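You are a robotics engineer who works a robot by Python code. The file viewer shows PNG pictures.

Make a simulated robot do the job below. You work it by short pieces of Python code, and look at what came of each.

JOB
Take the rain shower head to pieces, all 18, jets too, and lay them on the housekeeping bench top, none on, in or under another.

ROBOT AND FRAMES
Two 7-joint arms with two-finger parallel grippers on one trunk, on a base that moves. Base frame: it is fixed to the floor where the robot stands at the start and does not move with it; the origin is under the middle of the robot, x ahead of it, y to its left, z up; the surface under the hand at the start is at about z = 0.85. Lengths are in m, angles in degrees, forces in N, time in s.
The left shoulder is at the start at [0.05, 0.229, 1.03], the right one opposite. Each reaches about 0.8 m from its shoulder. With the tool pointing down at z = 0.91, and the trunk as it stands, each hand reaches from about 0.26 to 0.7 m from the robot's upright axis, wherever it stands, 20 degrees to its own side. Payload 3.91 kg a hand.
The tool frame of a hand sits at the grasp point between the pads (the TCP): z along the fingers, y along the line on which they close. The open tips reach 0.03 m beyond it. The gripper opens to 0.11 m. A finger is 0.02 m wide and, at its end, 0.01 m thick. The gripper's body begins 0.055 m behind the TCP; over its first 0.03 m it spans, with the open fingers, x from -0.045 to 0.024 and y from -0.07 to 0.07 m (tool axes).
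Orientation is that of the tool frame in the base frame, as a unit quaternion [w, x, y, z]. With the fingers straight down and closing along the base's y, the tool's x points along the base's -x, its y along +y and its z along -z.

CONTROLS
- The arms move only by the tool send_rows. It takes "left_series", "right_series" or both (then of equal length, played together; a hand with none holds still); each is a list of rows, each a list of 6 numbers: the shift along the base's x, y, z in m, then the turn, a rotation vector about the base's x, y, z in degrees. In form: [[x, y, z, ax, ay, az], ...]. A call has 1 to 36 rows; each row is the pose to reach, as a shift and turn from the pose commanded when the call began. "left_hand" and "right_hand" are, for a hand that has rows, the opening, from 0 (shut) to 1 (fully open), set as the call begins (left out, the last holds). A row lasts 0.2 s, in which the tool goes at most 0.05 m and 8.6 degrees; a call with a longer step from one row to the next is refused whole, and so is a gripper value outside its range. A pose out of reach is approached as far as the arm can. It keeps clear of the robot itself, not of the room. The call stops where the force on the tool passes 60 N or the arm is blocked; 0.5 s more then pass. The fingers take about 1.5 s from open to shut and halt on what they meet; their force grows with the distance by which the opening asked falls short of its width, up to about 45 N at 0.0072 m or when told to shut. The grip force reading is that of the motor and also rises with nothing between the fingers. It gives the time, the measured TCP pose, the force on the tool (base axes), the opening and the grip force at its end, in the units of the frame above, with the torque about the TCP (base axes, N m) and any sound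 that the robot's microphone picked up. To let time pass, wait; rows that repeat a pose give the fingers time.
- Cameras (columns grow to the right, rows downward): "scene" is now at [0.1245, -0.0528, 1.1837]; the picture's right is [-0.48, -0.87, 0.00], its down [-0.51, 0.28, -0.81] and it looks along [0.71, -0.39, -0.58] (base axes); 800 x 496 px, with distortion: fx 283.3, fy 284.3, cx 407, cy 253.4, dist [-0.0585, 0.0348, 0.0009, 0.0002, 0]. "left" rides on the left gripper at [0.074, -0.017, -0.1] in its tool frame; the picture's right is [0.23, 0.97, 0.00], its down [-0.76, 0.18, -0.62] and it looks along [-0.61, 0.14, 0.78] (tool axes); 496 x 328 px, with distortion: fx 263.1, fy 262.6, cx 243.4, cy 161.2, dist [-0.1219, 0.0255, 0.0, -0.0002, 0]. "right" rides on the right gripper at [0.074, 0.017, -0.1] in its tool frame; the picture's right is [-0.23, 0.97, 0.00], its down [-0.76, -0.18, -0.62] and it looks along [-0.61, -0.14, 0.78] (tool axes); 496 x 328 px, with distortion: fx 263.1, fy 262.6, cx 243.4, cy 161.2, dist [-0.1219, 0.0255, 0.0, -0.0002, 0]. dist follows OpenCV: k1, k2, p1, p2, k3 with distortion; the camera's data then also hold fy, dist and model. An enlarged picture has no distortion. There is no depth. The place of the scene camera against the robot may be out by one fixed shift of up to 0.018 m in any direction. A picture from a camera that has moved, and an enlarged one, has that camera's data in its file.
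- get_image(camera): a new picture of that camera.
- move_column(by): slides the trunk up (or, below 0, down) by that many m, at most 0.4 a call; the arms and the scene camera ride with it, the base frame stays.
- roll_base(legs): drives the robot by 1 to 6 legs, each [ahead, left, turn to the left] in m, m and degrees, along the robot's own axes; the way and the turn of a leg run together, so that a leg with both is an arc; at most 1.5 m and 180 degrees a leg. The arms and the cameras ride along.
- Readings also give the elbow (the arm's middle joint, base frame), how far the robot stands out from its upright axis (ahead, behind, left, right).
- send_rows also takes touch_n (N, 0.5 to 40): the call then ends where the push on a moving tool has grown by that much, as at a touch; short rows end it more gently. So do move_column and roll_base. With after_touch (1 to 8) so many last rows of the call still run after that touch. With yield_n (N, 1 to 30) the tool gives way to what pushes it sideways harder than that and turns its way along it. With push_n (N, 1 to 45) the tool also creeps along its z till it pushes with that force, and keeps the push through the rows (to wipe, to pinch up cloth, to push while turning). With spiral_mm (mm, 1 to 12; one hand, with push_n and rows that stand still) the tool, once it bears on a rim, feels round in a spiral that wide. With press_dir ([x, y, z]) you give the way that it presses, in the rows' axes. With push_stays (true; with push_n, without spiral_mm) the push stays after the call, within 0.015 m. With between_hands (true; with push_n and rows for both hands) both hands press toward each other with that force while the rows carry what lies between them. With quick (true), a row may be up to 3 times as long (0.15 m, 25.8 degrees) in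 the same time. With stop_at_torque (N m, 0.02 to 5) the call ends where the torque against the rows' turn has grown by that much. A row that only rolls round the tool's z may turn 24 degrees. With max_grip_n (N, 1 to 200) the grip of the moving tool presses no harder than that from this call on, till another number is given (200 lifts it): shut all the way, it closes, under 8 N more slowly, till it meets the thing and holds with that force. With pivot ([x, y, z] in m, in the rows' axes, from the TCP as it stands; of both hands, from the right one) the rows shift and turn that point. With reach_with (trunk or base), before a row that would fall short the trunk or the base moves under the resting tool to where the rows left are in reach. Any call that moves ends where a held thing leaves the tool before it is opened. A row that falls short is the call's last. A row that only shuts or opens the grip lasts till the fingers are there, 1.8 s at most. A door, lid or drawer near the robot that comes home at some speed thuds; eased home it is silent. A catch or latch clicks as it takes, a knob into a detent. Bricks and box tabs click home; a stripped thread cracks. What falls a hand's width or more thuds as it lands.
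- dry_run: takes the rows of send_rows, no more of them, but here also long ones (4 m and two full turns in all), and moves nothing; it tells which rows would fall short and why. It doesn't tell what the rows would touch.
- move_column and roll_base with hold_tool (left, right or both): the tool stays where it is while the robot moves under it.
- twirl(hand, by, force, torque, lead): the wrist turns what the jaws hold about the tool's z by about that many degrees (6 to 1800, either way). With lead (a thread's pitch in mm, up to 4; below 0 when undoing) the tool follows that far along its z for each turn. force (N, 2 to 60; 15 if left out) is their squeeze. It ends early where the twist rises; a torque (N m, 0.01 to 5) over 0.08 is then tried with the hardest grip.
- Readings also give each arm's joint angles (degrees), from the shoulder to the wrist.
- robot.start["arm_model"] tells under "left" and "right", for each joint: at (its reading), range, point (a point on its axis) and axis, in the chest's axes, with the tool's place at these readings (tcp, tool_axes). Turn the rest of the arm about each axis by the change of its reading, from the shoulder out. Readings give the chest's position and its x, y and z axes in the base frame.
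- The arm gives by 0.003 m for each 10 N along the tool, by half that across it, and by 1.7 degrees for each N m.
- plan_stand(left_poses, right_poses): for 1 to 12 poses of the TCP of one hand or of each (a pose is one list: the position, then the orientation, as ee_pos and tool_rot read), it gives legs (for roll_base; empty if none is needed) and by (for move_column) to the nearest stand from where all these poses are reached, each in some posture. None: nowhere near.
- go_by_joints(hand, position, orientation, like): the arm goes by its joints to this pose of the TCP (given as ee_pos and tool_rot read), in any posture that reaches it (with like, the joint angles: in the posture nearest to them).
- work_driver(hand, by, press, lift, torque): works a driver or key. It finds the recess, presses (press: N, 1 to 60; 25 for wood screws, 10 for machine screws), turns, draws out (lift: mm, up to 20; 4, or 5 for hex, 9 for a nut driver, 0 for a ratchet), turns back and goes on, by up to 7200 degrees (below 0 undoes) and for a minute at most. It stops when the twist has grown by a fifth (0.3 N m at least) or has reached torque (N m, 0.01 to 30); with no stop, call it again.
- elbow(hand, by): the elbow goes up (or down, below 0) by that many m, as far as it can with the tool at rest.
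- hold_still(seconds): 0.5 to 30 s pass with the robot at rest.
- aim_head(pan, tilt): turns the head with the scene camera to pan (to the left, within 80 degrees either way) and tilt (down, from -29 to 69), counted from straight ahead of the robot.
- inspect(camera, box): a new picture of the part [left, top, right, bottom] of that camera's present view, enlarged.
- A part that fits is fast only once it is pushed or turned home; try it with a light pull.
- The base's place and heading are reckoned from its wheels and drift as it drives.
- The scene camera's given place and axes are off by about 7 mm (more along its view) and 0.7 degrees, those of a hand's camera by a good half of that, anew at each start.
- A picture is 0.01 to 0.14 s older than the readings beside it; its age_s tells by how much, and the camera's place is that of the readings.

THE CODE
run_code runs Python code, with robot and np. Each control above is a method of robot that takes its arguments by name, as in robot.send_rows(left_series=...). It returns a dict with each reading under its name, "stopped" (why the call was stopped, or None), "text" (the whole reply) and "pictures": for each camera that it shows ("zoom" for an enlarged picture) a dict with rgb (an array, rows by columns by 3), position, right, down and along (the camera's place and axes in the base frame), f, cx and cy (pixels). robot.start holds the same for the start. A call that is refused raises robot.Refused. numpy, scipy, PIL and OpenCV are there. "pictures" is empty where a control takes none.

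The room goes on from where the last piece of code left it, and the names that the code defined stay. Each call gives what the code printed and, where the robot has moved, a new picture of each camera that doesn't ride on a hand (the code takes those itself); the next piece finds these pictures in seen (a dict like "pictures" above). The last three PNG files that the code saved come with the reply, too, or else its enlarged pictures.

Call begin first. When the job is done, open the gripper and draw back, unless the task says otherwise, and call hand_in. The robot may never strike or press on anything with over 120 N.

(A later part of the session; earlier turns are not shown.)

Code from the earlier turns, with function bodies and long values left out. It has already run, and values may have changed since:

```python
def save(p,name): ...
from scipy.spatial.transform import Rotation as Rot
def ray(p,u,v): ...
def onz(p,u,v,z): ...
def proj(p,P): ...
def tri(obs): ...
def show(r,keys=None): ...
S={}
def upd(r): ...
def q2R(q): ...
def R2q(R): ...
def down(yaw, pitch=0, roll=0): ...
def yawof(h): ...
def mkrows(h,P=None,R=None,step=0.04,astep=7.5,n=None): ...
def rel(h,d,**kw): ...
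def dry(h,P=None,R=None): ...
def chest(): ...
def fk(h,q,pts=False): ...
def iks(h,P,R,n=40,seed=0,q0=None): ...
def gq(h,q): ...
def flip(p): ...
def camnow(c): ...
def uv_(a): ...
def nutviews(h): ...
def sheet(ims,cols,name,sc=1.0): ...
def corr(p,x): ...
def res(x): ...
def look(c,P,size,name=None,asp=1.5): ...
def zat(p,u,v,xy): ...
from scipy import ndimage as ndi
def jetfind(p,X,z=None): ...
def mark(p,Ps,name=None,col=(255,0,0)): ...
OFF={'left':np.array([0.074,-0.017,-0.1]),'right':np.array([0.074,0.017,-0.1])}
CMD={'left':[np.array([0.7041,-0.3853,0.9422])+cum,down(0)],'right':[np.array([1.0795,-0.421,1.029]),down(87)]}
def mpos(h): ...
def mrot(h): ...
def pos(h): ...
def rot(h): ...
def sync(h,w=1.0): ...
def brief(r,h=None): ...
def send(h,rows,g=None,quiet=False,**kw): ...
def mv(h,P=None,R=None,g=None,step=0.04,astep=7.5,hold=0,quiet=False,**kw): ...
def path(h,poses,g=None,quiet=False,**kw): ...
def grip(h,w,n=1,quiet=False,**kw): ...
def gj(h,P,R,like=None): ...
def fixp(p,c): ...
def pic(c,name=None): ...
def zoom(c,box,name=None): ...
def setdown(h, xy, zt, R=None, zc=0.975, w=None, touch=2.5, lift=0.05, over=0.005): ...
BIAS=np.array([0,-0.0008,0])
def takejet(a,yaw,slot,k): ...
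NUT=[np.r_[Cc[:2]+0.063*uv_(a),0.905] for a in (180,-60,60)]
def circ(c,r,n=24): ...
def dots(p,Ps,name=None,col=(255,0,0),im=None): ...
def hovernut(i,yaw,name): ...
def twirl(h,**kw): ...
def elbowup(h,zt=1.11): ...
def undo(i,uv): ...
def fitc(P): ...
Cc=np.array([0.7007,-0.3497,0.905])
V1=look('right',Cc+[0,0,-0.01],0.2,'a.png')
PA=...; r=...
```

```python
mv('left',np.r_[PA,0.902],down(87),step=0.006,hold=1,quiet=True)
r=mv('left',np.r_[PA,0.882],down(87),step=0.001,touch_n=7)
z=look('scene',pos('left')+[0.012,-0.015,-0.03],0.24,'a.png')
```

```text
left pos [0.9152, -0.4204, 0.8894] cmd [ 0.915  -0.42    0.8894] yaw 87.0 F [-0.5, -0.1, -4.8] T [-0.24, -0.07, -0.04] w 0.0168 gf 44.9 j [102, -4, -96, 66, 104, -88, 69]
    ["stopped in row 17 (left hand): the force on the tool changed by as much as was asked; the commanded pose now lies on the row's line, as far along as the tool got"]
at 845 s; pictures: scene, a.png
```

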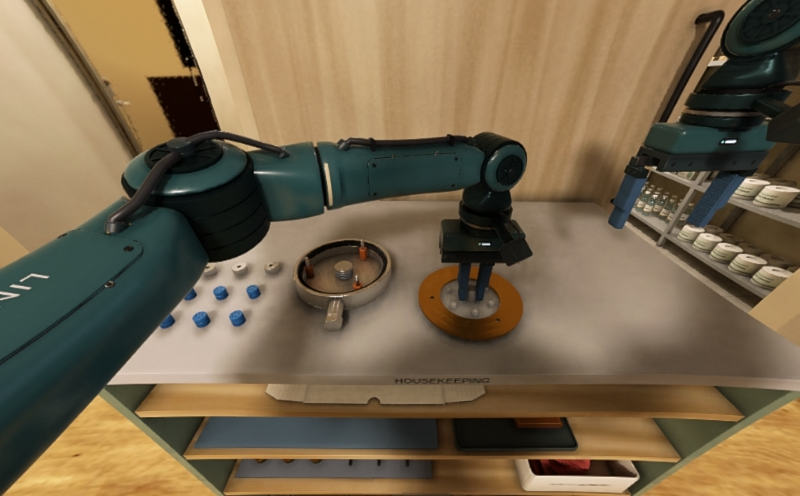

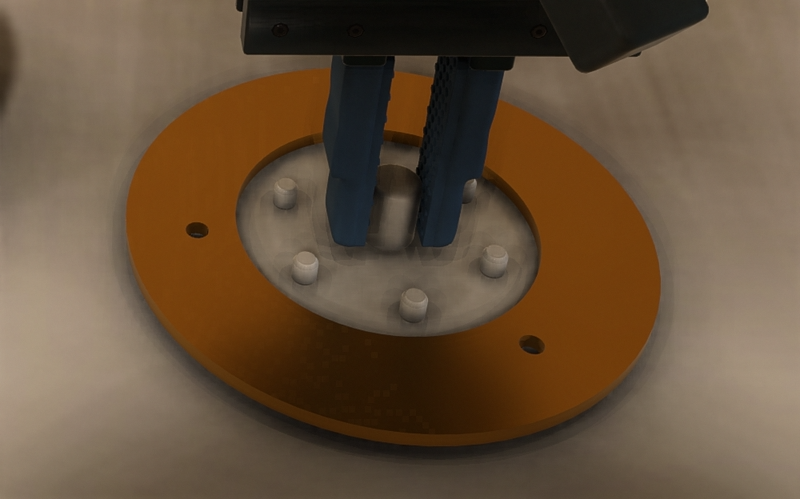

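```python
r=rel('left',[0,0,-0.002],step=0.0007,hold=3)
grip('left',0.03,n=3)
rel('left',[0,0,0.05],step=0.01,quiet=True)
mv('left',np.r_[PA+[0,0.0],0.985],down(87),g=1.0,hold=6,quiet=True)
T1=look('left',np.r_[PA,0.858],0.27,'a.png')
```

```text
left pos [0.9152, -0.4208, 0.8894] cmd [ 0.915  -0.42    0.8874] yaw 87.0 F [-0.4, -1.3, -3.3] T [-0.08, -0.04, -0.01] w 0.0168 gf 44.6 j [102, -4, -96, 66, 104, -88, 70]
left pos [0.9153, -0.4207, 0.8894] cmd [ 0.915  -0.4201  0.8876] yaw 86.9 F [0.4, 0.3, -0.3] T [0.02, 0.0, -0.02] w 0.0298 gf 0.2 j [102, -4, -96, 66, 104, -88, 69]
at 851 s; pictures: scene, a.png
```

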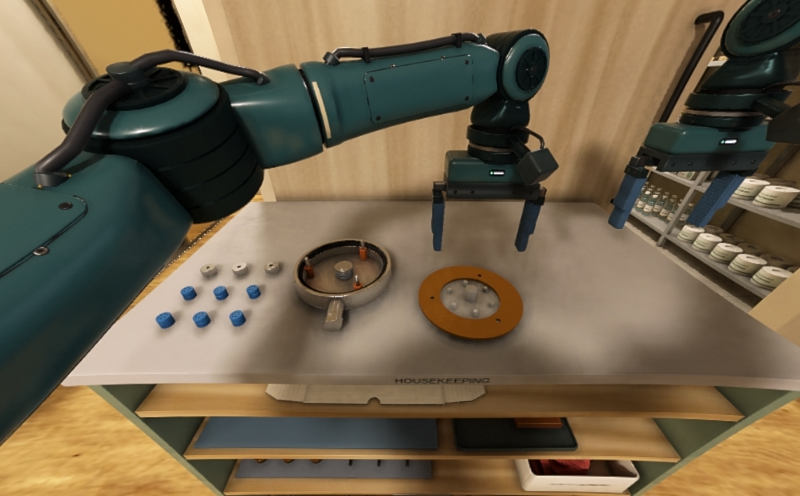

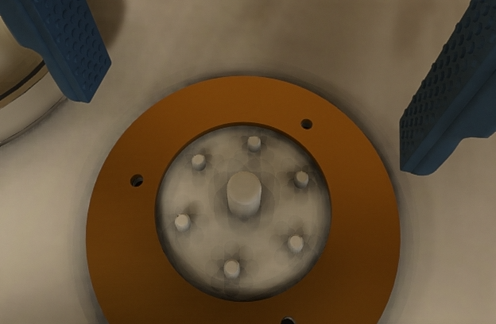

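```python
def ringfit(p,c,z):
    im=p['rgb'].astype(float); m=(im[...,0]>2.5*im[...,2]+8)&(im[...,0]>1.5*im[...,1]); m=ndi.binary_closing(ndi.binary_opening(m,iterations=2),iterations=2)
    e=m&~ndi.binary_erosion(m); vs,us=np.nonzero(e); H,W=m.shape; k=(vs<H-6)&(vs>5)&(us>5)&(us<W-6)
    P=np.array([onz(p,u,v,z) for u,v in zip(us[k],vs[k])]); d=np.linalg.norm(P[:,:2]-c,axis=1)
    return fitc(P[(d>0.079)&(d<0.093)]),fitc(P[(d>0.044)&(d<0.056)])
print(ringfit(T1,PA,0.859), onz(T1,244,186,0.8785)+rot('left').apply(BIAS))
mv('left',[0.70,-0.40,1.02],down(60),quiet=True)
mv('left',[0.62,-0.40,1.03],down(60),quiet=True)
mv('right',np.r_[PA,0.98],down(90),g=0.072/0.11,quiet=True)
mv('right',np.r_[PA,0.905],down(90),step=0.015,hold=3)
p=look('right',np.r_[PA,0.859],0.15)
dots(p,circ(np.r_[PA,0.859],0.086,90)+circ(np.r_[PA,0.859],0.05,60),'a.png')
z=look('scene',np.r_[PA,0.87]+[0.012,-0.015,0],0.2,'b.png')
```

```text
((array([ 0.9147, -0.419 ]), np.float64(0.08541366498576802), np.float64(0.0008550447809522743)), (array([ 0.9147, -0.4202]), np.float64(0.048576412238366895), np.float64(0.00098981005058444))) [ 0.9158 -0.4188  0.8785]
right pos [0.9151, -0.4218, 0.9061] cmd [ 0.915  -0.4202  0.9051] yaw 90.2 F [-0.1, 0.8, 0.8] T [0.03, -0.01, -0.02] w 0.072 gf 0.1 j [115, 24, -111, 92, 113, -80, 59]
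at 858 s; pictures: scene, a.png, b.png
```

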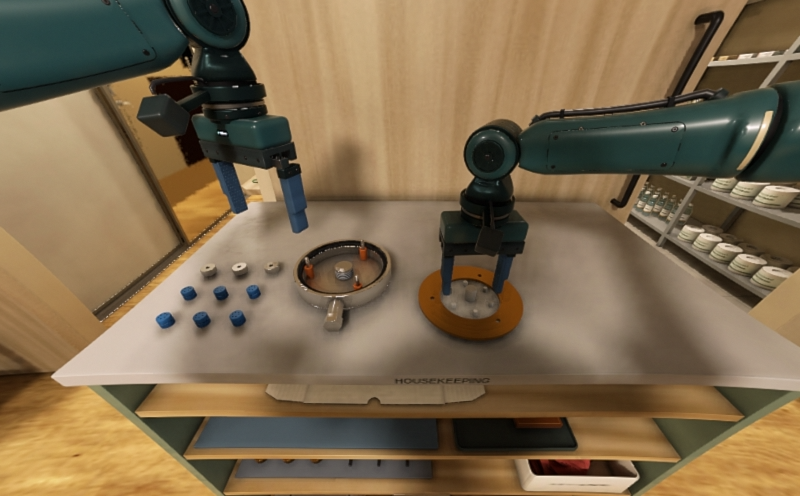

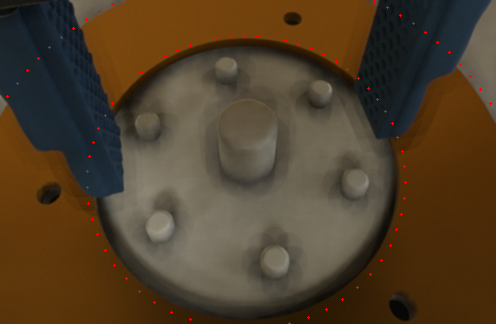

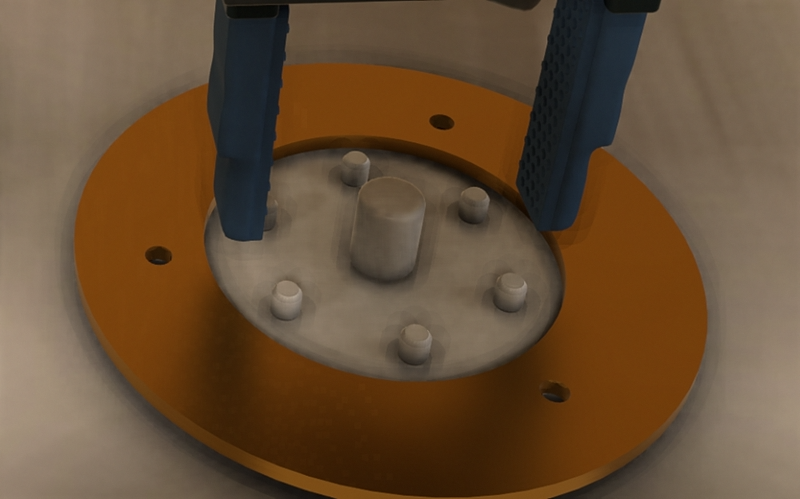

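```python
mv('right',np.r_[0.915,-0.4198,0.893],down(90),g=0.067/0.11,step=0.004,hold=4,quiet=True)
r=mv('right',np.r_[0.915,-0.4198,0.880],down(90),step=0.0008,touch_n=3)
z=look('scene',np.r_[PA,0.87]+[0.012,-0.015,0],0.2,'b.png')
if r['stopped'] and mpos('right')[2]<0.887:
    grip('right',0.090,n=5)
    z=look('scene',np.r_[PA,0.87]+[0.012,-0.015,0],0.2,'c.png')
```

```text
right pos [0.9144, -0.4216, 0.8857] cmd [ 0.9149 -0.4199  0.8857] yaw 90.2 F [-0.2, 1.0, 0.8] T [-0.01, -0.02, -0.01] w 0.0671 gf 0.0 j [114, 24, -113, 93, 112, -77, 59]
    ["stopped in row 14 (right hand): the force on the tool changed by as much as was asked; the commanded pose now lies on the row's line, as far along as the tool got"]
right pos [0.9148, -0.4216, 0.8859] cmd [ 0.9149 -0.4199  0.8857] yaw 90.2 F [2.8, 0.1, 0.1] T [-0.01, -0.04, 0.05] w 0.0808 gf 0.0 j [114, 24, -113, 93, 112, -77, 59]
at 869 s; pictures: scene, b.png, c.png
```

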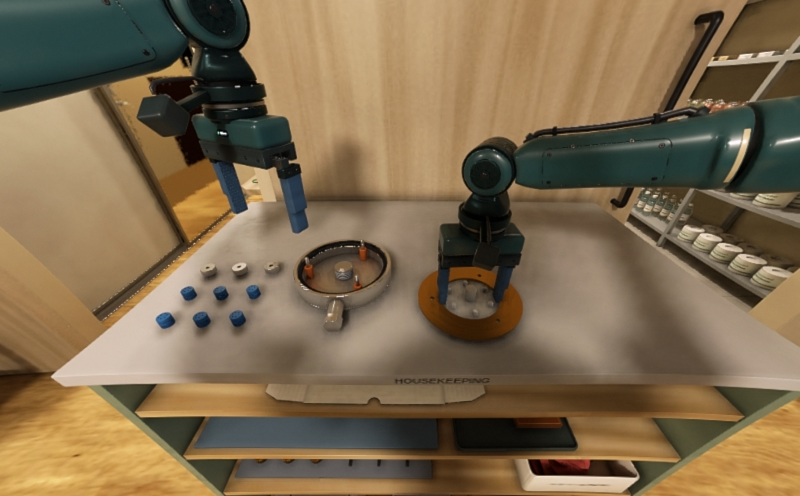

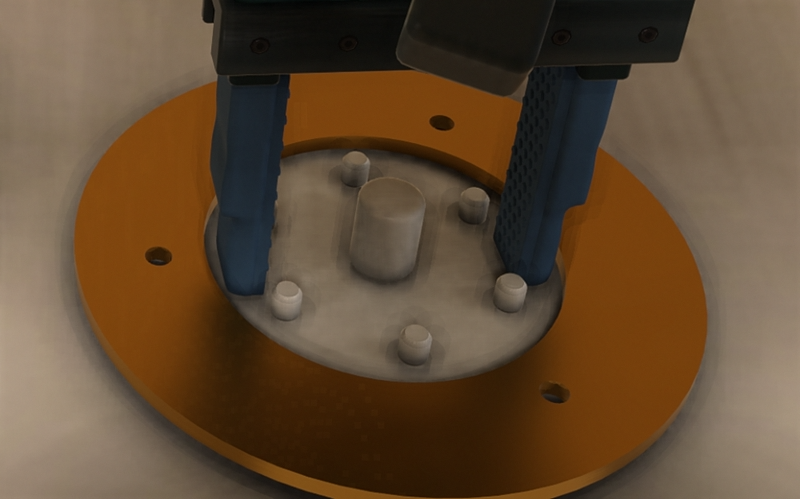

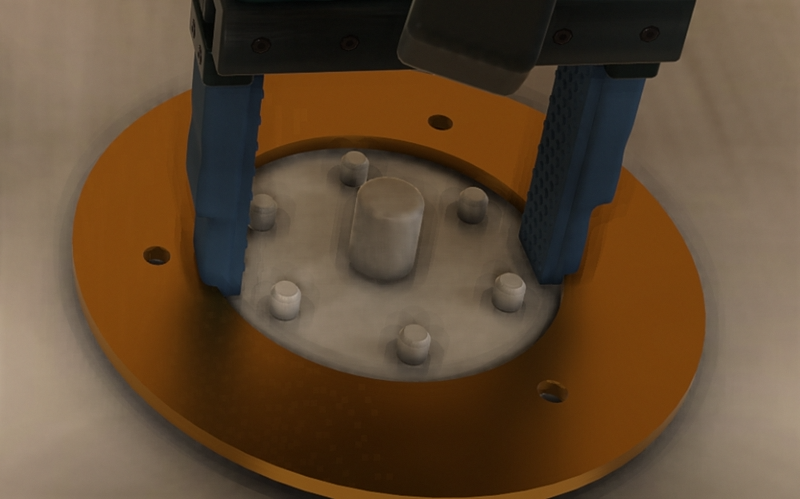

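```python
r=rel('right',[0,0,0.006],step=0.001,hold=3)
z=look('scene',np.r_[PA,0.87]+[0.012,-0.015,0],0.2,'a.png')
r=upd(robot.hold_still(seconds=3)); print(r['right_mean force'],r['right_width'],r['right_torque'])
z=look('scene',np.r_[PA,0.87]+[0.012,-0.015,0],0.2,'b.png')
```

```text
right pos [0.9149, -0.4205, 0.8883] cmd [ 0.9149 -0.4199  0.8917] yaw 90.2 F [-0.4, -0.8, -5.5] T [-0.02, 0.03, 0.02] w 0.0808 gf 0.1 j [114, 24, -113, 93, 112, -78, 59]
[0.03, 0.02, -5.97] 0.0808 [-0.03, -0.03, 0.01]
at 877 s; pictures: scene, a.png, b.png
```

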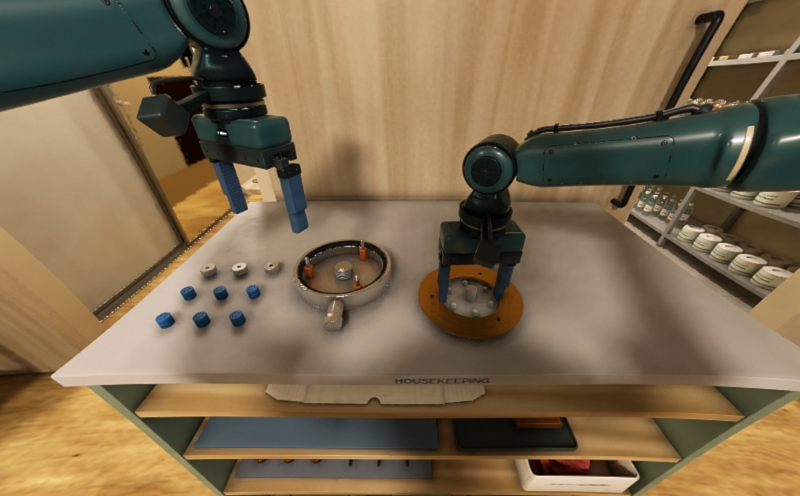

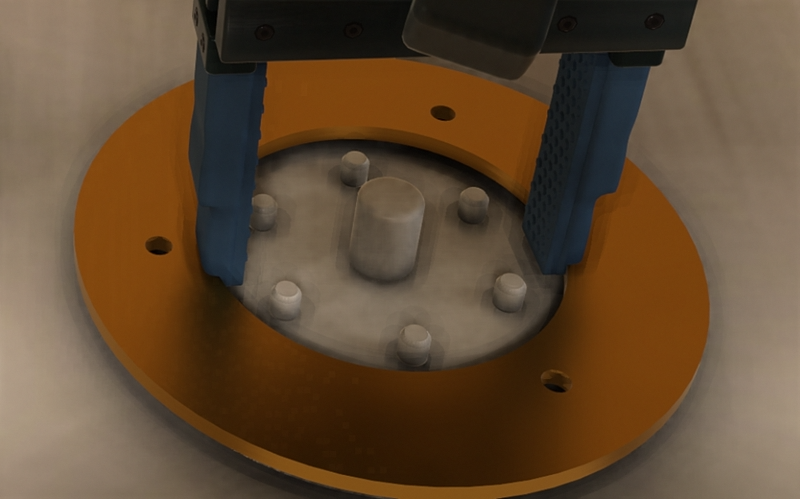

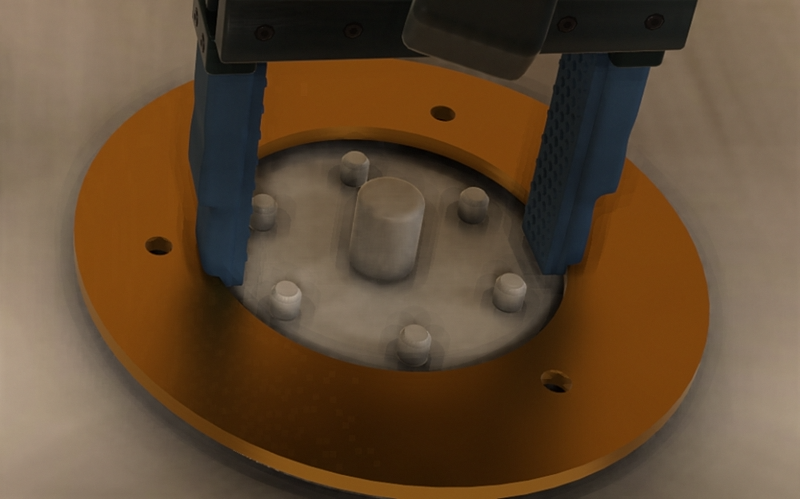

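```python
PB=np.array([1.125,-0.425])
def ease(P0,P1,n): return [P0+(P1-P0)*k for k in (1-np.cos(np.linspace(0,np.pi,n+1)[1:]))/2]
P0=pos('right'); R_=rot('right'); P1=np.r_[P0[:2],0.9215]; P2=np.r_[PB,0.9215]; P3=np.r_[PB,0.888]
r=path('right',[(P,R_) for P in ease(P0,P1,7)+[P1]+ease(P1,P2,14)+ease(P2,P3,7)])
if not r['stopped']:
    r=mv('right',np.r_[PB,0.878],step=0.001,touch_n=6)
z=look('scene',np.r_[PB,0.87]+[0.012,-0.015,0],0.24,'a.png')
```

```text
right pos [1.1248, -0.4259, 0.8847] cmd [ 1.125 -0.425  0.888] yaw 90.2 F [-0.2, -0.5, -7.0] T [-0.01, -0.01, 0.04] w 0.0808 gf 0.1 j [117, 54, -117, 96, 105, -84, 35]
right pos [1.1257, -0.4253, 0.8805] cmd [ 1.125  -0.425   0.8805] yaw 90.2 F [-1.2, 0.4, 0.0] T [0.02, -0.04, 0.0] w 0.0808 gf 0.0 j [117, 54, -117, 96, 105, -83, 35]
    ["stopped in row 11 (right hand): the force on the tool changed by as much as was asked; the commanded pose now lies on the row's line, as far along as the tool got"]
at 888 s; pictures: scene, a.png
```

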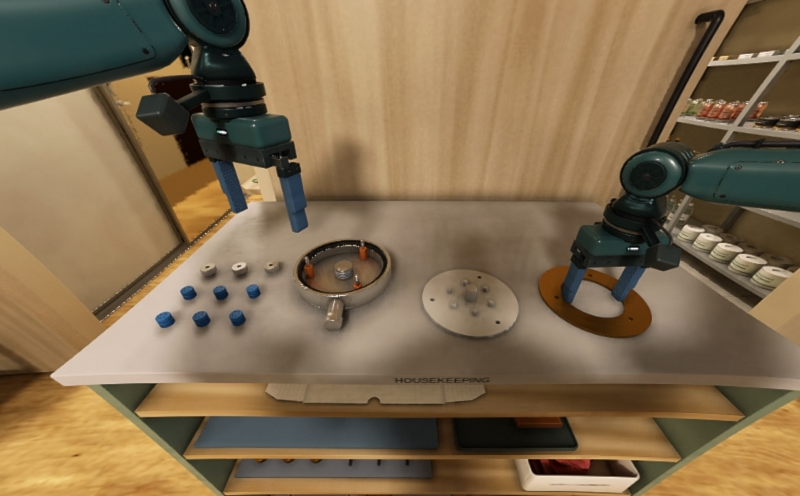

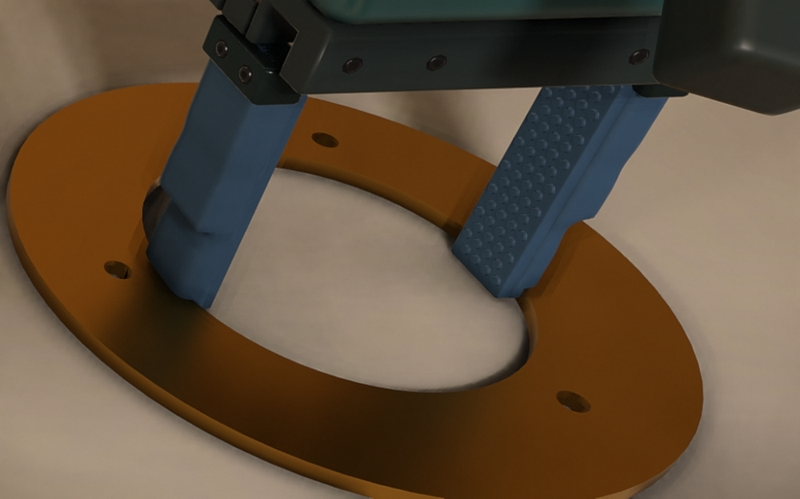

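```python
grip('right',0.062,n=3,max_grip_n=200)
rel('right',[0,0,0.06],step=0.01,quiet=True)
mv('right',[1.12,-0.42,1.02],down(90),g=0.06/0.11,quiet=True)
mv('left',np.r_[Cc[:2]+0.015*uv_(87),0.965],down(87),g=1.0,hold=5)
T1=look('left',np.r_[Cc[:2],0.875],0.24,'a.png')
T2=look('left',np.r_[Cc[:2]+[0.015,0.06],0.875],0.08,'b.png')
T3=look('left',np.r_[Cc[:2],0.87],0.06,'c.png')
```

```text
right pos [1.1244, -0.4282, 0.8786] cmd [ 1.1249 -0.4253  0.8803] yaw 90.2 F [0.1, 0.3, -0.3] T [0.01, 0.01, -0.03] w 0.0616 gf 0.1 j [117, 54, -117, 97, 105, -83, 35]
left pos [0.7009, -0.3373, 0.964] cmd [ 0.7014 -0.335   0.9649] yaw 87.2 F [-0.3, 0.4, 0.2] T [-0.03, 0.0, -0.01] w 0.1094 gf 0.0 j [108, 23, -96, 70, 105, -97, 47]
at 896 s; pictures: scene, a.png, b.png, c.png
```

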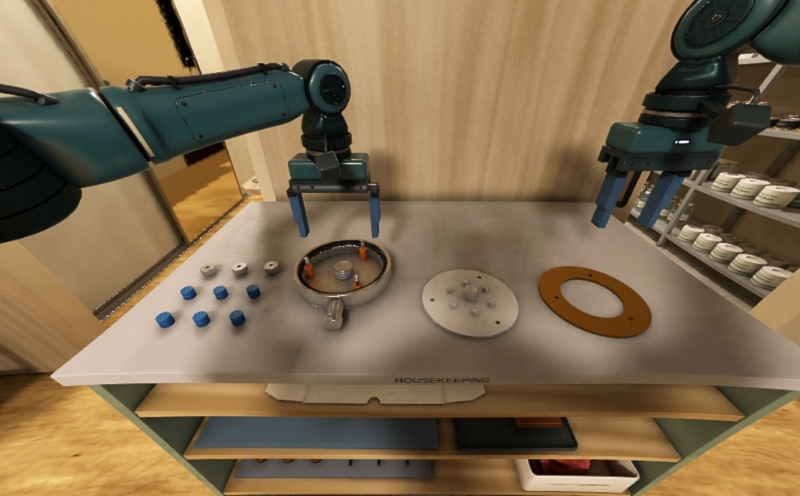

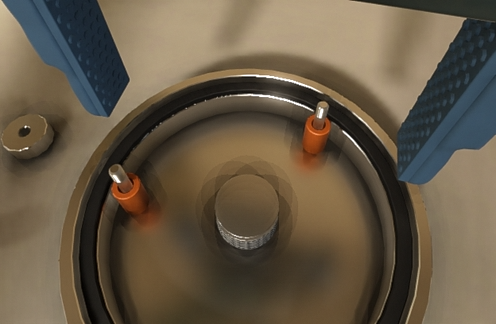

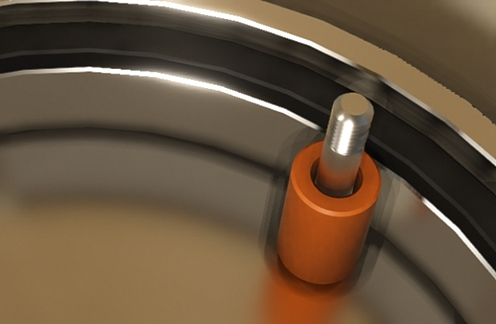

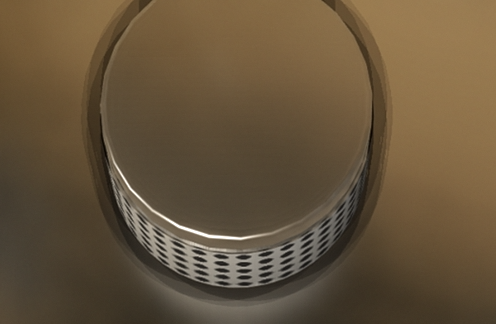

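```python
mv('left',np.r_[Cc[:2]+[-0.04,-0.02],0.955],down(30,18),hold=3,quiet=True)
V1=look('left',np.r_[Cc[:2]+[0.01,0.005],0.875],0.17,'a.png')
V2=look('left',np.r_[Cc[:2],0.87],0.07,'b.png')
V3=look('left',np.r_[NUT[2][:2],0.878],0.07,'c.png')
print(zat(T1,247,204,Cc[:2]),zat(T2,336,176,NUT[2][:2]),zat(T2,352,106,NUT[2][:2]))
```

```text
(np.float64(0.8891304086281175), np.float64(0.0008510884651875483)) (np.float64(0.8839699184001348), np.float64(0.0006166293837623924)) (np.float64(0.9030266046820252), np.float64(0.000884164790915294))
at 898 s; pictures: scene, a.png, b.png, c.png
```

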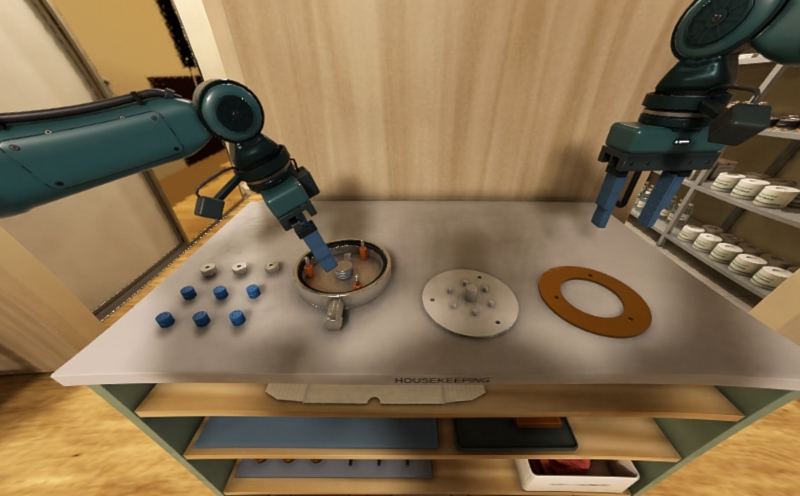

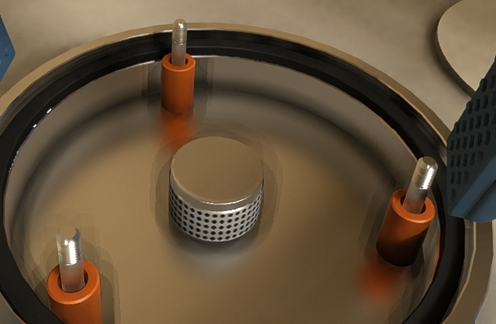

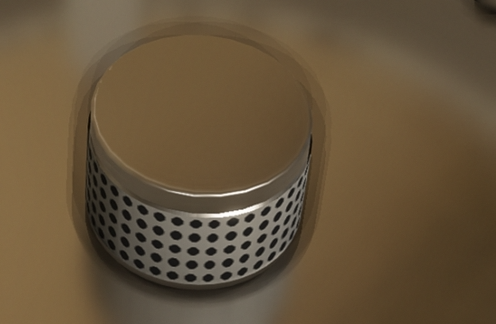

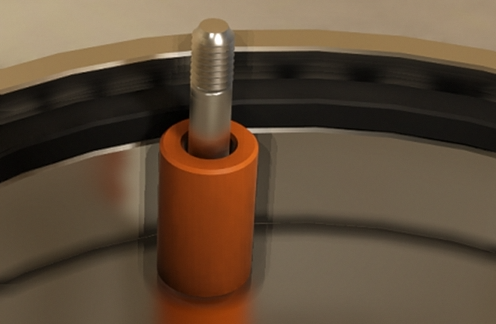

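```python
print(tri([(T1,247,204),(V1,216,168),(V2,201,112)]))
print('sleeve2 top',tri([(T2,336,176),(V3,209,146)]),'stud',tri([(T2,352,106),(V3,212,27)]))
print('sleeve0 top',tri([(T1,126,188),(V1,74,281)]),'stud',tri([(T1,116,171),(V1,68,235)]))
print('z from known xy: strainer',zat(V2,201,112,Cc[:2]),'sleeve',zat(V3,209,146,NUT[2][:2]),zat(V1,411,208,NUT[1][:2]))
o=V2['position'][:2]; f=(o-Cc[:2])/np.linalg.norm(o-Cc[:2])
print('strainer base',zat(V2,196,289,Cc[:2]+0.016*f),'seam',zat(V2,198,214,Cc[:2]+0.016*f))
j=NUT[2][:2]; f=(o-j)/np.linalg.norm(o-j); print('sleeve base',zat(V3,204,297,j+0.0075*f))
print('dia',np.linalg.norm(onz(V2,89,115,0.877)-onz(V2,313,130,0.877)),np.linalg.norm(onz(V3,160,150,0.879)-onz(V3,258,152,0.879)))
for z in(0.878,0.884):
    print([round(float(np.linalg.norm(onz(V3,330,v,z)[:2]-Cc[:2])),4) for v in (31,52,85,108,131,228)])
print(pos('left'),mpos('left'))
```

```text
(array([ 0.7   , -0.3432,  0.8741]), [0.0011, 0.0007, 0.0004])
sleeve2 top (array([ 0.7322, -0.2912,  0.8768]), [0.0004, 0.0004]) stud (array([ 0.7318, -0.2914,  0.8972]), [0.0006, 0.0006])
sleeve0 top (array([ 0.6372, -0.3476,  0.8781]), [0.0011, 0.0011]) stud (array([ 0.6372, -0.3469,  0.8971]), [0.001, 0.001])
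z from known xy: strainer (np.float64(0.877958274184605), np.float64(0.005902781142356031)) sleeve (np.float64(0.879607234467345), np.float64(0.004038332118858714)) (np.float64(0.8768269147162511), np.float64(0.0026666966804032347))
strainer base (np.float64(0.859330853756216), np.float64(0.003519914833307783)) seam (np.float64(0.8750298655404285), np.float64(0.004314469030625027))
sleeve base (np.float64(0.8579136360543015), np.float64(0.0037085331899158335))
dia 0.03211894633377257 0.013917924784142666
[0.0946, 0.0884, 0.0792, 0.073, 0.067, 0.0443]
[0.0851, 0.0791, 0.0702, 0.0643, 0.0586, 0.0368]
[ 0.6607 -0.3699  0.9551] [ 0.6611 -0.3719  0.9558]
at 898 s; pictures: none, as the robot has not moved
```

```python
VAR={'left':4e-6,'right':4e-6}
def kal(h,m,rv=0.8e-3**2):
    k=VAR[h]/(VAR[h]+rv); CMD[h][0]=CMD[h][0]+k*(m-CMD[h][0]); VAR[h]*=(1-k)
def sync(h,w=1.0):
    if w>=1.0: CMD[h][0]=mpos(h); VAR[h]=1.0e-6
    else:
        VAR[h]+=0.3e-3**2; kal(h,mpos(h))
    CMD[h][1]=Rot.from_rotvec(w*(mrot(h)*CMD[h][1].inv()).as_rotvec())*CMD[h][1]
LASTCAM={}
def fixp(p,c):
    if c!='scene':
        p['R']=mrot(c); p['hand']=c
        t=np.array(p['position'])-mrot(c).apply(OFF[c])
        if np.linalg.norm(t-pos(c))<0.005:
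            if np.linalg.norm(S[c+'_wrist_force'])<2.5 and (c not in LASTCAM or np.linalg.norm(LASTCAM[c]-t)>0.0004): kal(c,t); LASTCAM[c]=t
            p['position']=pos(c)+mrot(c).apply(OFF[c])
        p['tcp']=pos(c)
    return p
for d in ([0,0,0.004],[0,0,0.004],[0,0,-0.004],[0,0,-0.004]):
    rel('left',d,hold=2,quiet=True); pic('left'); print(pos('left'),mpos('left'))
mv('left',np.r_[Cc[:2]+0.0*uv_(87),0.95],down(87),hold=3,quiet=True)
T1=look('left',np.r_[Cc[:2],0.875],0.2,'a.png')
mv('left',np.r_[Cc[:2]+0.0*uv_(-10),0.95],down(-10),hold=3,quiet=True)
T2=look('left',np.r_[Cc[:2],0.875],0.2,'b.png')
mv('left',np.r_[Cc[:2]+0.0*uv_(-90),0.95],down(-90),hold=3,quiet=True)
T3=look('left',np.r_[Cc[:2],0.875],0.2,'c.png')
```

```text
[ 0.6607 -0.372   0.9596] [ 0.6598 -0.3723  0.9591]
[ 0.6608 -0.3723  0.9632] [ 0.6615 -0.3729  0.9621]
[ 0.6615 -0.3723  0.9593] [ 0.6621 -0.3727  0.9595]
[ 0.6621 -0.3719  0.9552] [ 0.6626 -0.3721  0.9548]
at 909 s; pictures: scene, a.png, b.png, c.png
```

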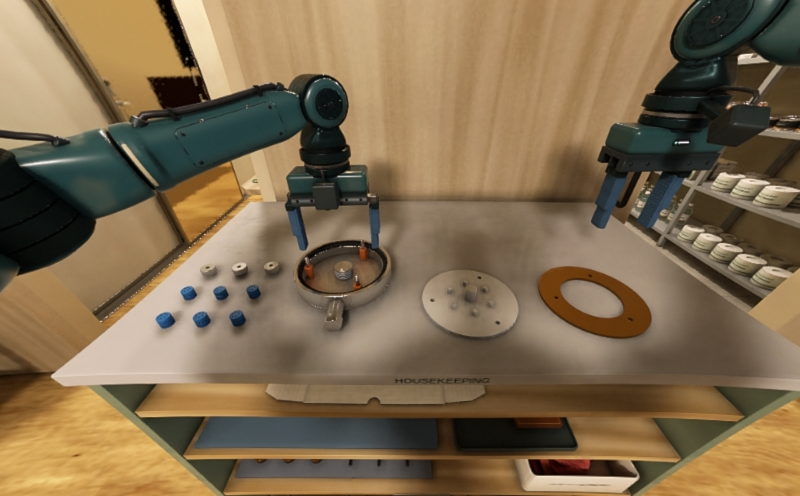

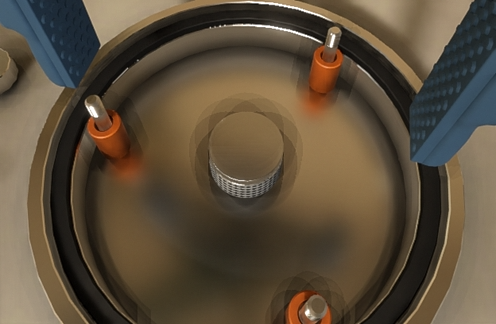

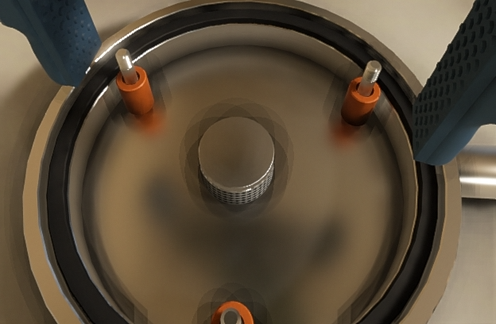

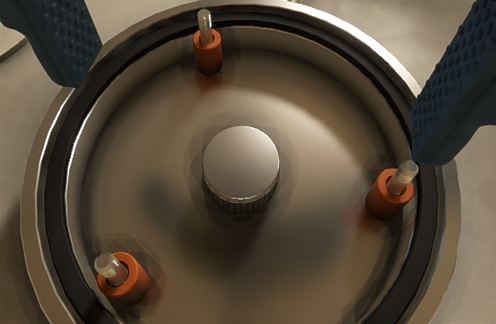

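```python
print('strainer',tri([(T1,246,146),(T2,237,151),(T3,241,162)]))
print('stud180',tri([(T1,93,102),(T2,231,317),(T3,409,167)]))
print('stud-60',tri([(T1,315,305),(T2,374,65),(T3,204,13)]))
print('stud60',tri([(T1,335,30),(T2,122,54),(T3,104,263)]))
print('sl180',tri([(T1,104,124),(T3,396,185)]),'sl60',tri([(T1,328,56),(T2,132,79),(T3,118,272)]),'sl-60',tri([(T1,310,311),(T2,365,89),(T3,207,39)]))
```

```text
strainer (array([ 0.7012, -0.3461,  0.8753]), [0.0003, 0.0008, 0.0007])
stud180 (array([ 0.6392, -0.3488,  0.8986]), [0.0001, 0.0006, 0.0006])
stud-60 (array([ 0.7323, -0.4028,  0.8993]), [0.0002, 0.0006, 0.0004])
stud60 (array([ 0.733 , -0.2943,  0.8989]), [0.0006, 0.0008, 0.0004])
sl180 (array([ 0.6385, -0.3486,  0.8795]), [0.0003, 0.0003]) sl60 (array([ 0.7329, -0.2949,  0.8797]), [0.0006, 0.0008, 0.0003]) sl-60 (array([ 0.7325, -0.4027,  0.8802]), [0.0008, 0.0011, 0.0007])
at 909 s; pictures: none, as the robot has not moved
```

```python
Cc=np.array([0.7015,-0.3486,0.905])
ST=np.array([0.7012,-0.3461])
mv('left',np.r_[ST,0.95],down(0),g=0.044/0.11,quiet=True)
mv('left',np.r_[ST,0.912],down(0),step=0.01,hold=5,quiet=True)
p=look('left',np.r_[ST,0.87],0.08); dots(p,circ(np.r_[ST,0.8753]-rot('left').apply(BIAS),0.016),'a.png')
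r=mv('left',np.r_[ST,0.893],down(0),step=0.003,touch_n=3)
if not r['stopped']:
    grip('left',0.0,n=3,max_grip_n=20)
    r=rel('left',[0,0,0.02],step=0.001,touch_n=8,hold=2)
    z=look('scene',np.r_[ST,0.875]+[0.012,-0.015,0],0.12,'b.png')
    p=look('left',np.r_[ST,0.875],0.09,'c.png')
```

```text
left pos [0.7006, -0.3453, 0.8917] cmd [ 0.701  -0.3459  0.8927] yaw 0.2 F [-0.4, 0.3, -0.7] T [0.02, 0.0, 0.02] w 0.0442 gf 0.1 j [99, 26, -92, 77, 97, -93, -36]
left pos [0.7016, -0.3466, 0.8923] cmd [ 0.701  -0.3459  0.8927] yaw 0.1 F [-0.1, -2.3, 1.0] T [-0.06, 0.02, 0.02] w 0.0314 gf 16.7 j [99, 26, -92, 77, 98, -94, -36]
left pos [0.7002, -0.3472, 0.9123] cmd [ 0.7008 -0.3463  0.9126] yaw 0.2 F [0.1, 0.1, -0.7] T [0.0, -0.02, -0.02] w 0.0314 gf 16.8 j [100, 26, -92, 76, 98, -95, -36]
at 922 s; pictures: scene, a.png, b.png, c.png
```

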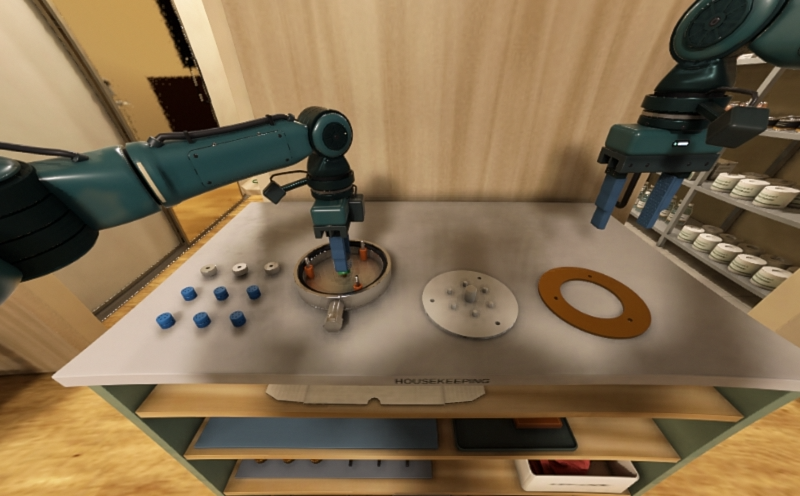

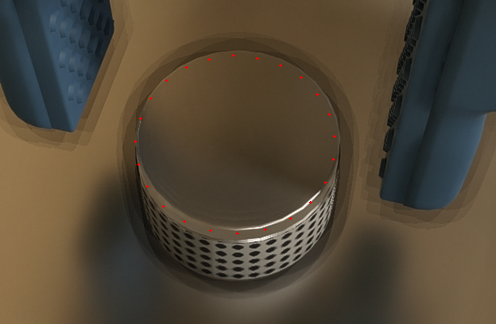

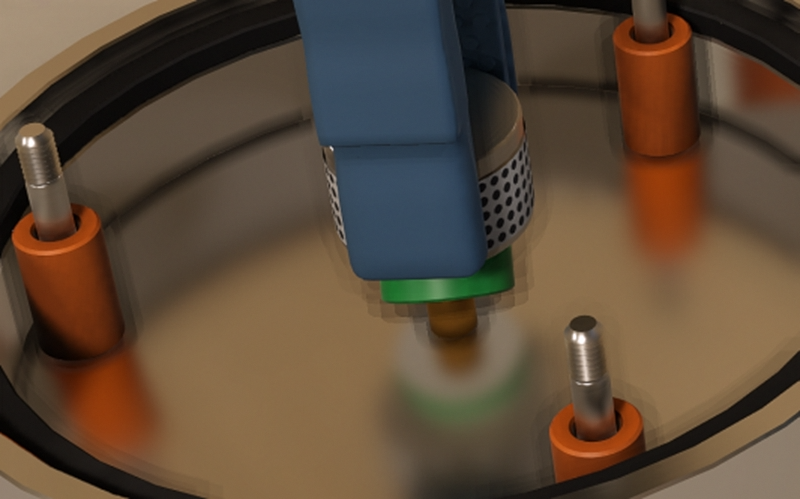

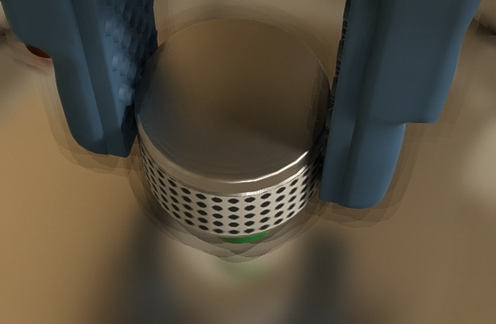

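```python
r=rel('left',[0,0,0.008],step=0.001,touch_n=4,hold=2)
z=look('scene',np.r_[ST,0.875]+[0.012,-0.015,0],0.12,'b.png')
p=look('left',np.r_[ST,0.875],0.09,'c.png')
```

```text
left pos [0.7013, -0.347, 0.9206] cmd [ 0.701  -0.3463  0.9206] yaw 0.2 F [0.0, -0.5, 0.4] T [-0.02, 0.0, -0.02] w 0.0314 gf 17.1 j [101, 26, -91, 76, 99, -96, -36]
at 925 s; pictures: scene, b.png, c.png
```

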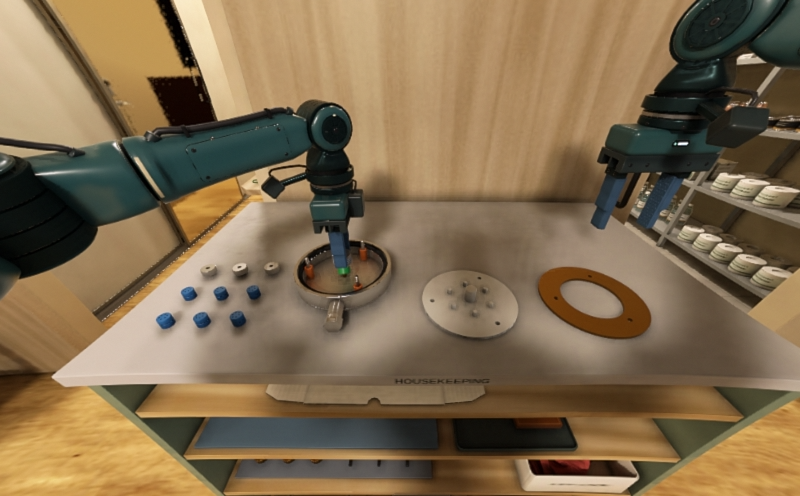

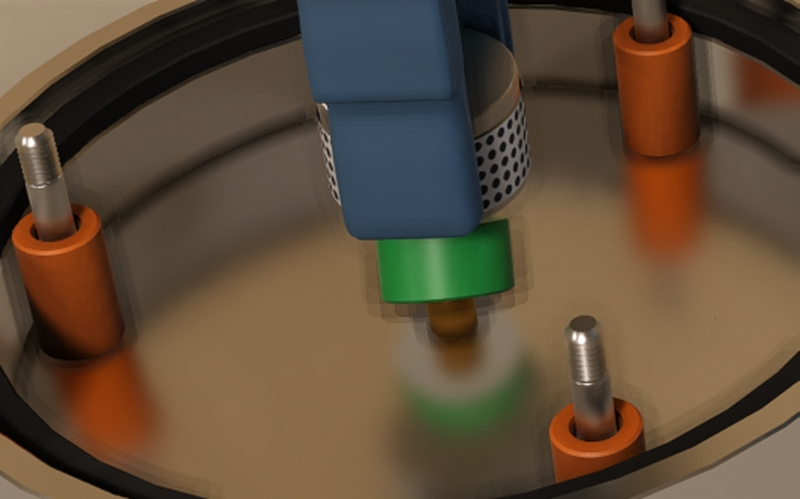

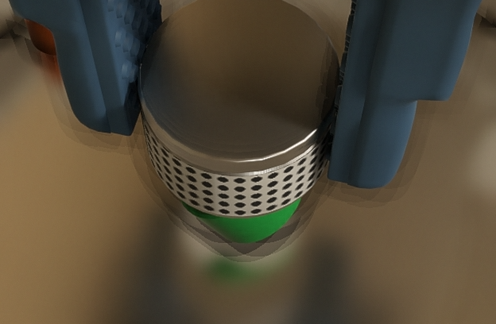

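```python
mv('right',[0.95,-0.40,0.99],down(160,15),g=1.0,quiet=True)
dry('right',[0.83,-0.37,0.945],down(170,35))
mv('right',[0.83,-0.37,0.945],down(170,35),hold=3)
W1=look('right',np.r_[ST,0.878],0.075,'a.png')
p=look('left',np.r_[ST,0.87],0.05,'b.png')
z=look('scene',np.r_[ST,0.872]+[0.012,-0.015,0],0.075,'c.png')
```

```text
every row is in reach
right pos [0.8301, -0.3691, 0.9452] cmd [ 0.8301 -0.3695  0.9451] yaw 169.9 F [0.0, -0.5, 0.2] T [-0.02, -0.01, -0.04] w 0.1099 gf 0.0 j [101, 27, -92, 84, 115, -63, -28]
at 929 s; pictures: scene, a.png, b.png, c.png
```

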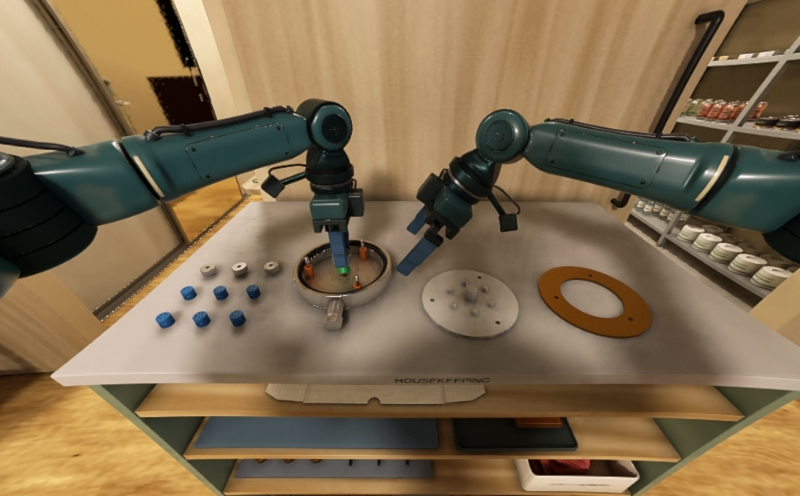

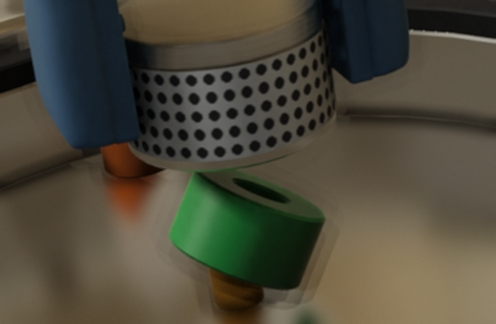

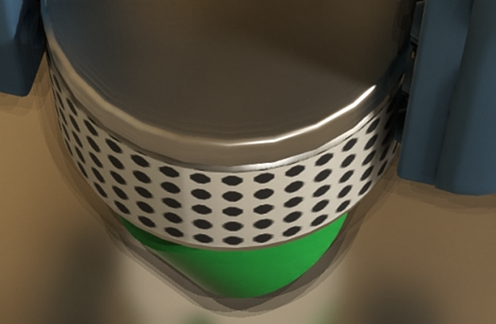

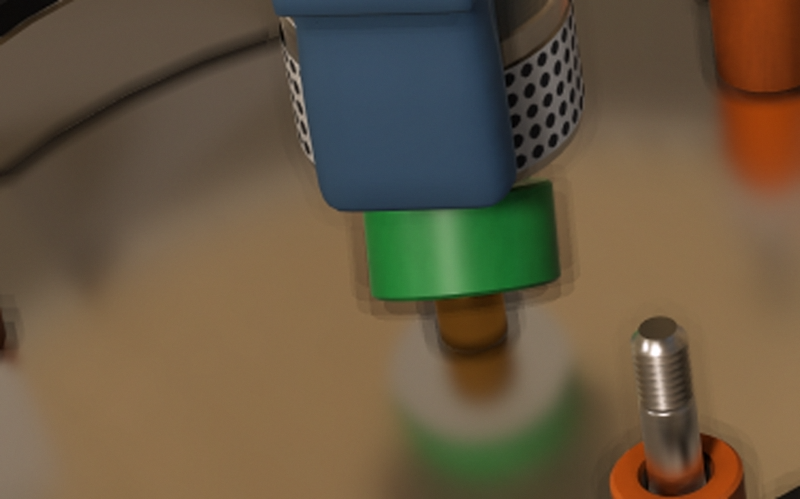

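```python
r=rel('left',[0,0,0.015],step=0.002,touch_n=4,hold=1,quiet=True)
W1=look('right',np.r_[ST,0.878],0.075,'a.png')
r=rel('left',[0,0,0.13],step=0.015,quiet=True)
mv('right',[0.84,-0.37,0.975],down(170,35),quiet=True)
dry('right',[0.83,-0.365,0.99],down(172,72))
```

```text
every row is in reach
at 933 s; pictures: scene, a.png
```

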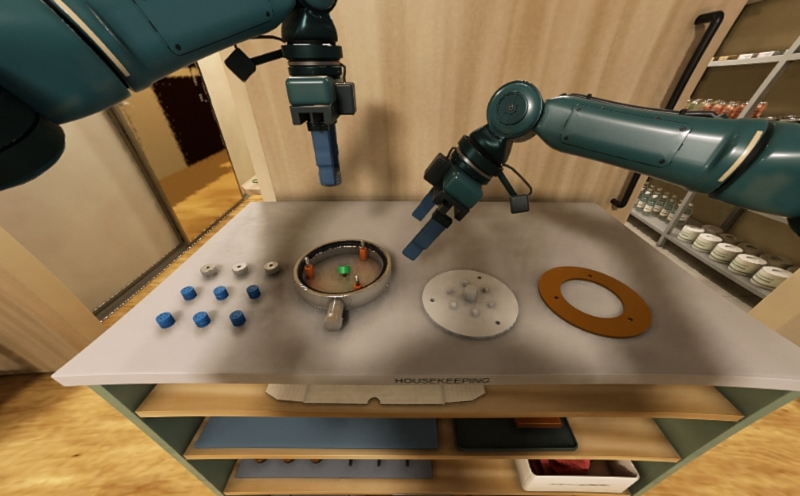

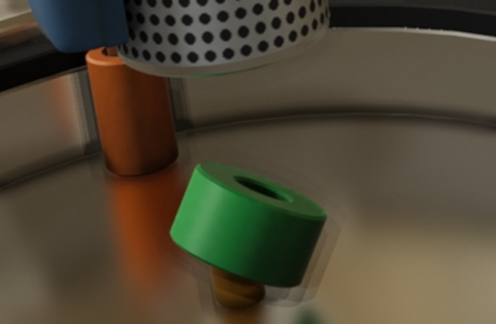

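```python
mv('left',[0.68,-0.37,1.17],down(0),step=0.02,quiet=True)
dry('right',[0.80,-0.365,1.03],down(175,85))
mv('right',[0.80,-0.365,1.03],down(175,85),hold=3)
W1=look('right',pos('left')-[0,0,0.03],0.075,'a.png')
```

```text
every row is in reach
right pos [0.7993, -0.3641, 1.0296] cmd [ 0.7998 -0.3647  1.0299] yaw 175.1 F [0.0, 0.5, 0.2] T [0.0, 0.01, -0.03] w 0.1099 gf 0.0 j [76, 31, -65, 86, 140, -42, -59]
at 937 s; pictures: scene, a.png
```

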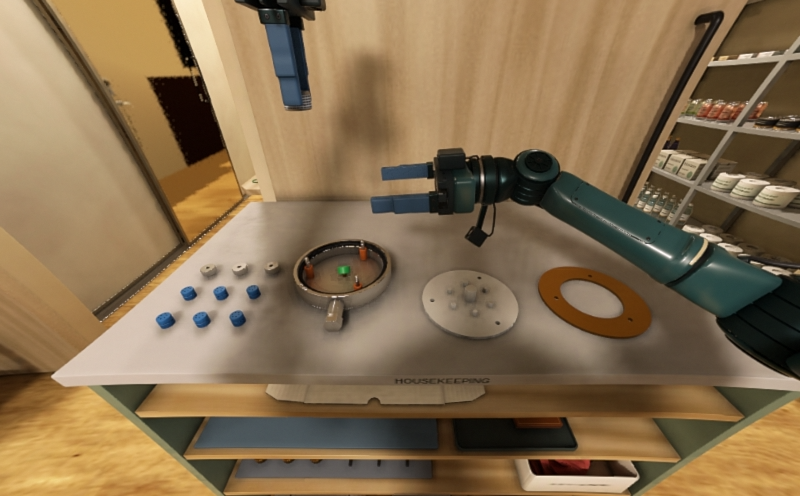

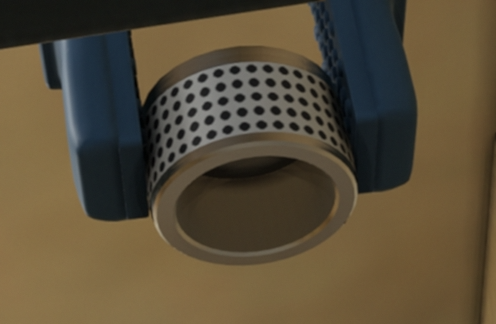

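```python
mv('right',[0.95,-0.39,1.03],down(150,35),quiet=True)
mv('right',[1.05,-0.42,1.02],down(90),quiet=True); elbowup('right',1.14)
SP=(0.575,-0.225)
dry('left',np.r_[SP,0.975],down(70))
mv('left',[0.62,-0.30,1.0],down(70),step=0.025,quiet=True)
r=setdown('left',SP,0.8852,down(70),over=0.005)
p=look('left',np.r_[SP,0.86],0.1,'a.png')
```

```text
left hand would fall short: row 10 (row 10: joint 4 at its end (1 is at the shoulder); short by 0.019 m and 5.0 degrees; the last pose is in reach with the trunk moved by 0.05 m; with reach_with the robot looks for a place from which the rows are in reach)
!! off by [ 0.0043 -0.0093  0.002 ]
left pos [0.5793, -0.2343, 0.977] cmd [ 0.575 -0.225  0.975] yaw 69.8 F [-0.6, 0.6, -0.7] T [-0.03, 0.01, -0.02] w 0.0314 gf 16.6 j [106, 6, -119, 9, 119, -102, -16]
    ['left hand out of reach, approached as far as the arm can: row 4 (row 4: the arm is stretched; short by 0.01 m and 0.0 degrees)']
!! off by [ 0.0046 -0.0107  0.0029]
left pos [0.5796, -0.2357, 0.8951] cmd [ 0.575  -0.225   0.8922] yaw 69.8 F [0.2, -0.1, -0.8] T [0.01, -0.04, 0.02] w 0.0314 gf 16.9 j [105, 16, -122, 33, 121, -88, -5]
left pos [0.5794, -0.2342, 0.8867] cmd [ 0.575  -0.225   0.8867] yaw 69.8 F [0.6, -0.3, 0.8] T [0.02, 0.01, 0.0] w 0.0314 gf 17.1 j [104, 16, -122, 33, 120, -87, -5]
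    ["stopped in row 9 (left hand): the force on the tool changed by as much as was asked; the commanded pose now lies on the row's line, as far along as the tool got"]
!! off by [ 0.0044 -0.0092  0.    ]
left pos [0.5794, -0.2342, 0.8867] cmd [ 0.575  -0.225   0.8867] yaw 69.8 F [0.1, 0.3, -0.2] T [0.0, -0.03, 0.01] w 0.0432 gf 0.0 j [104, 16, -122, 33, 120, -87, -5]
!! off by [ 0.004  -0.0099  0.0002]
left pos [0.579, -0.2349, 0.9369] cmd [ 0.575  -0.225   0.9367] yaw 69.8 F [-0.7, 0.2, 0.3] T [-0.01, 0.02, 0.0] w 0.0432 gf 0.0 j [106, 14, -119, 26, 119, -94, -8]
at 951 s; pictures: scene, a.png
```

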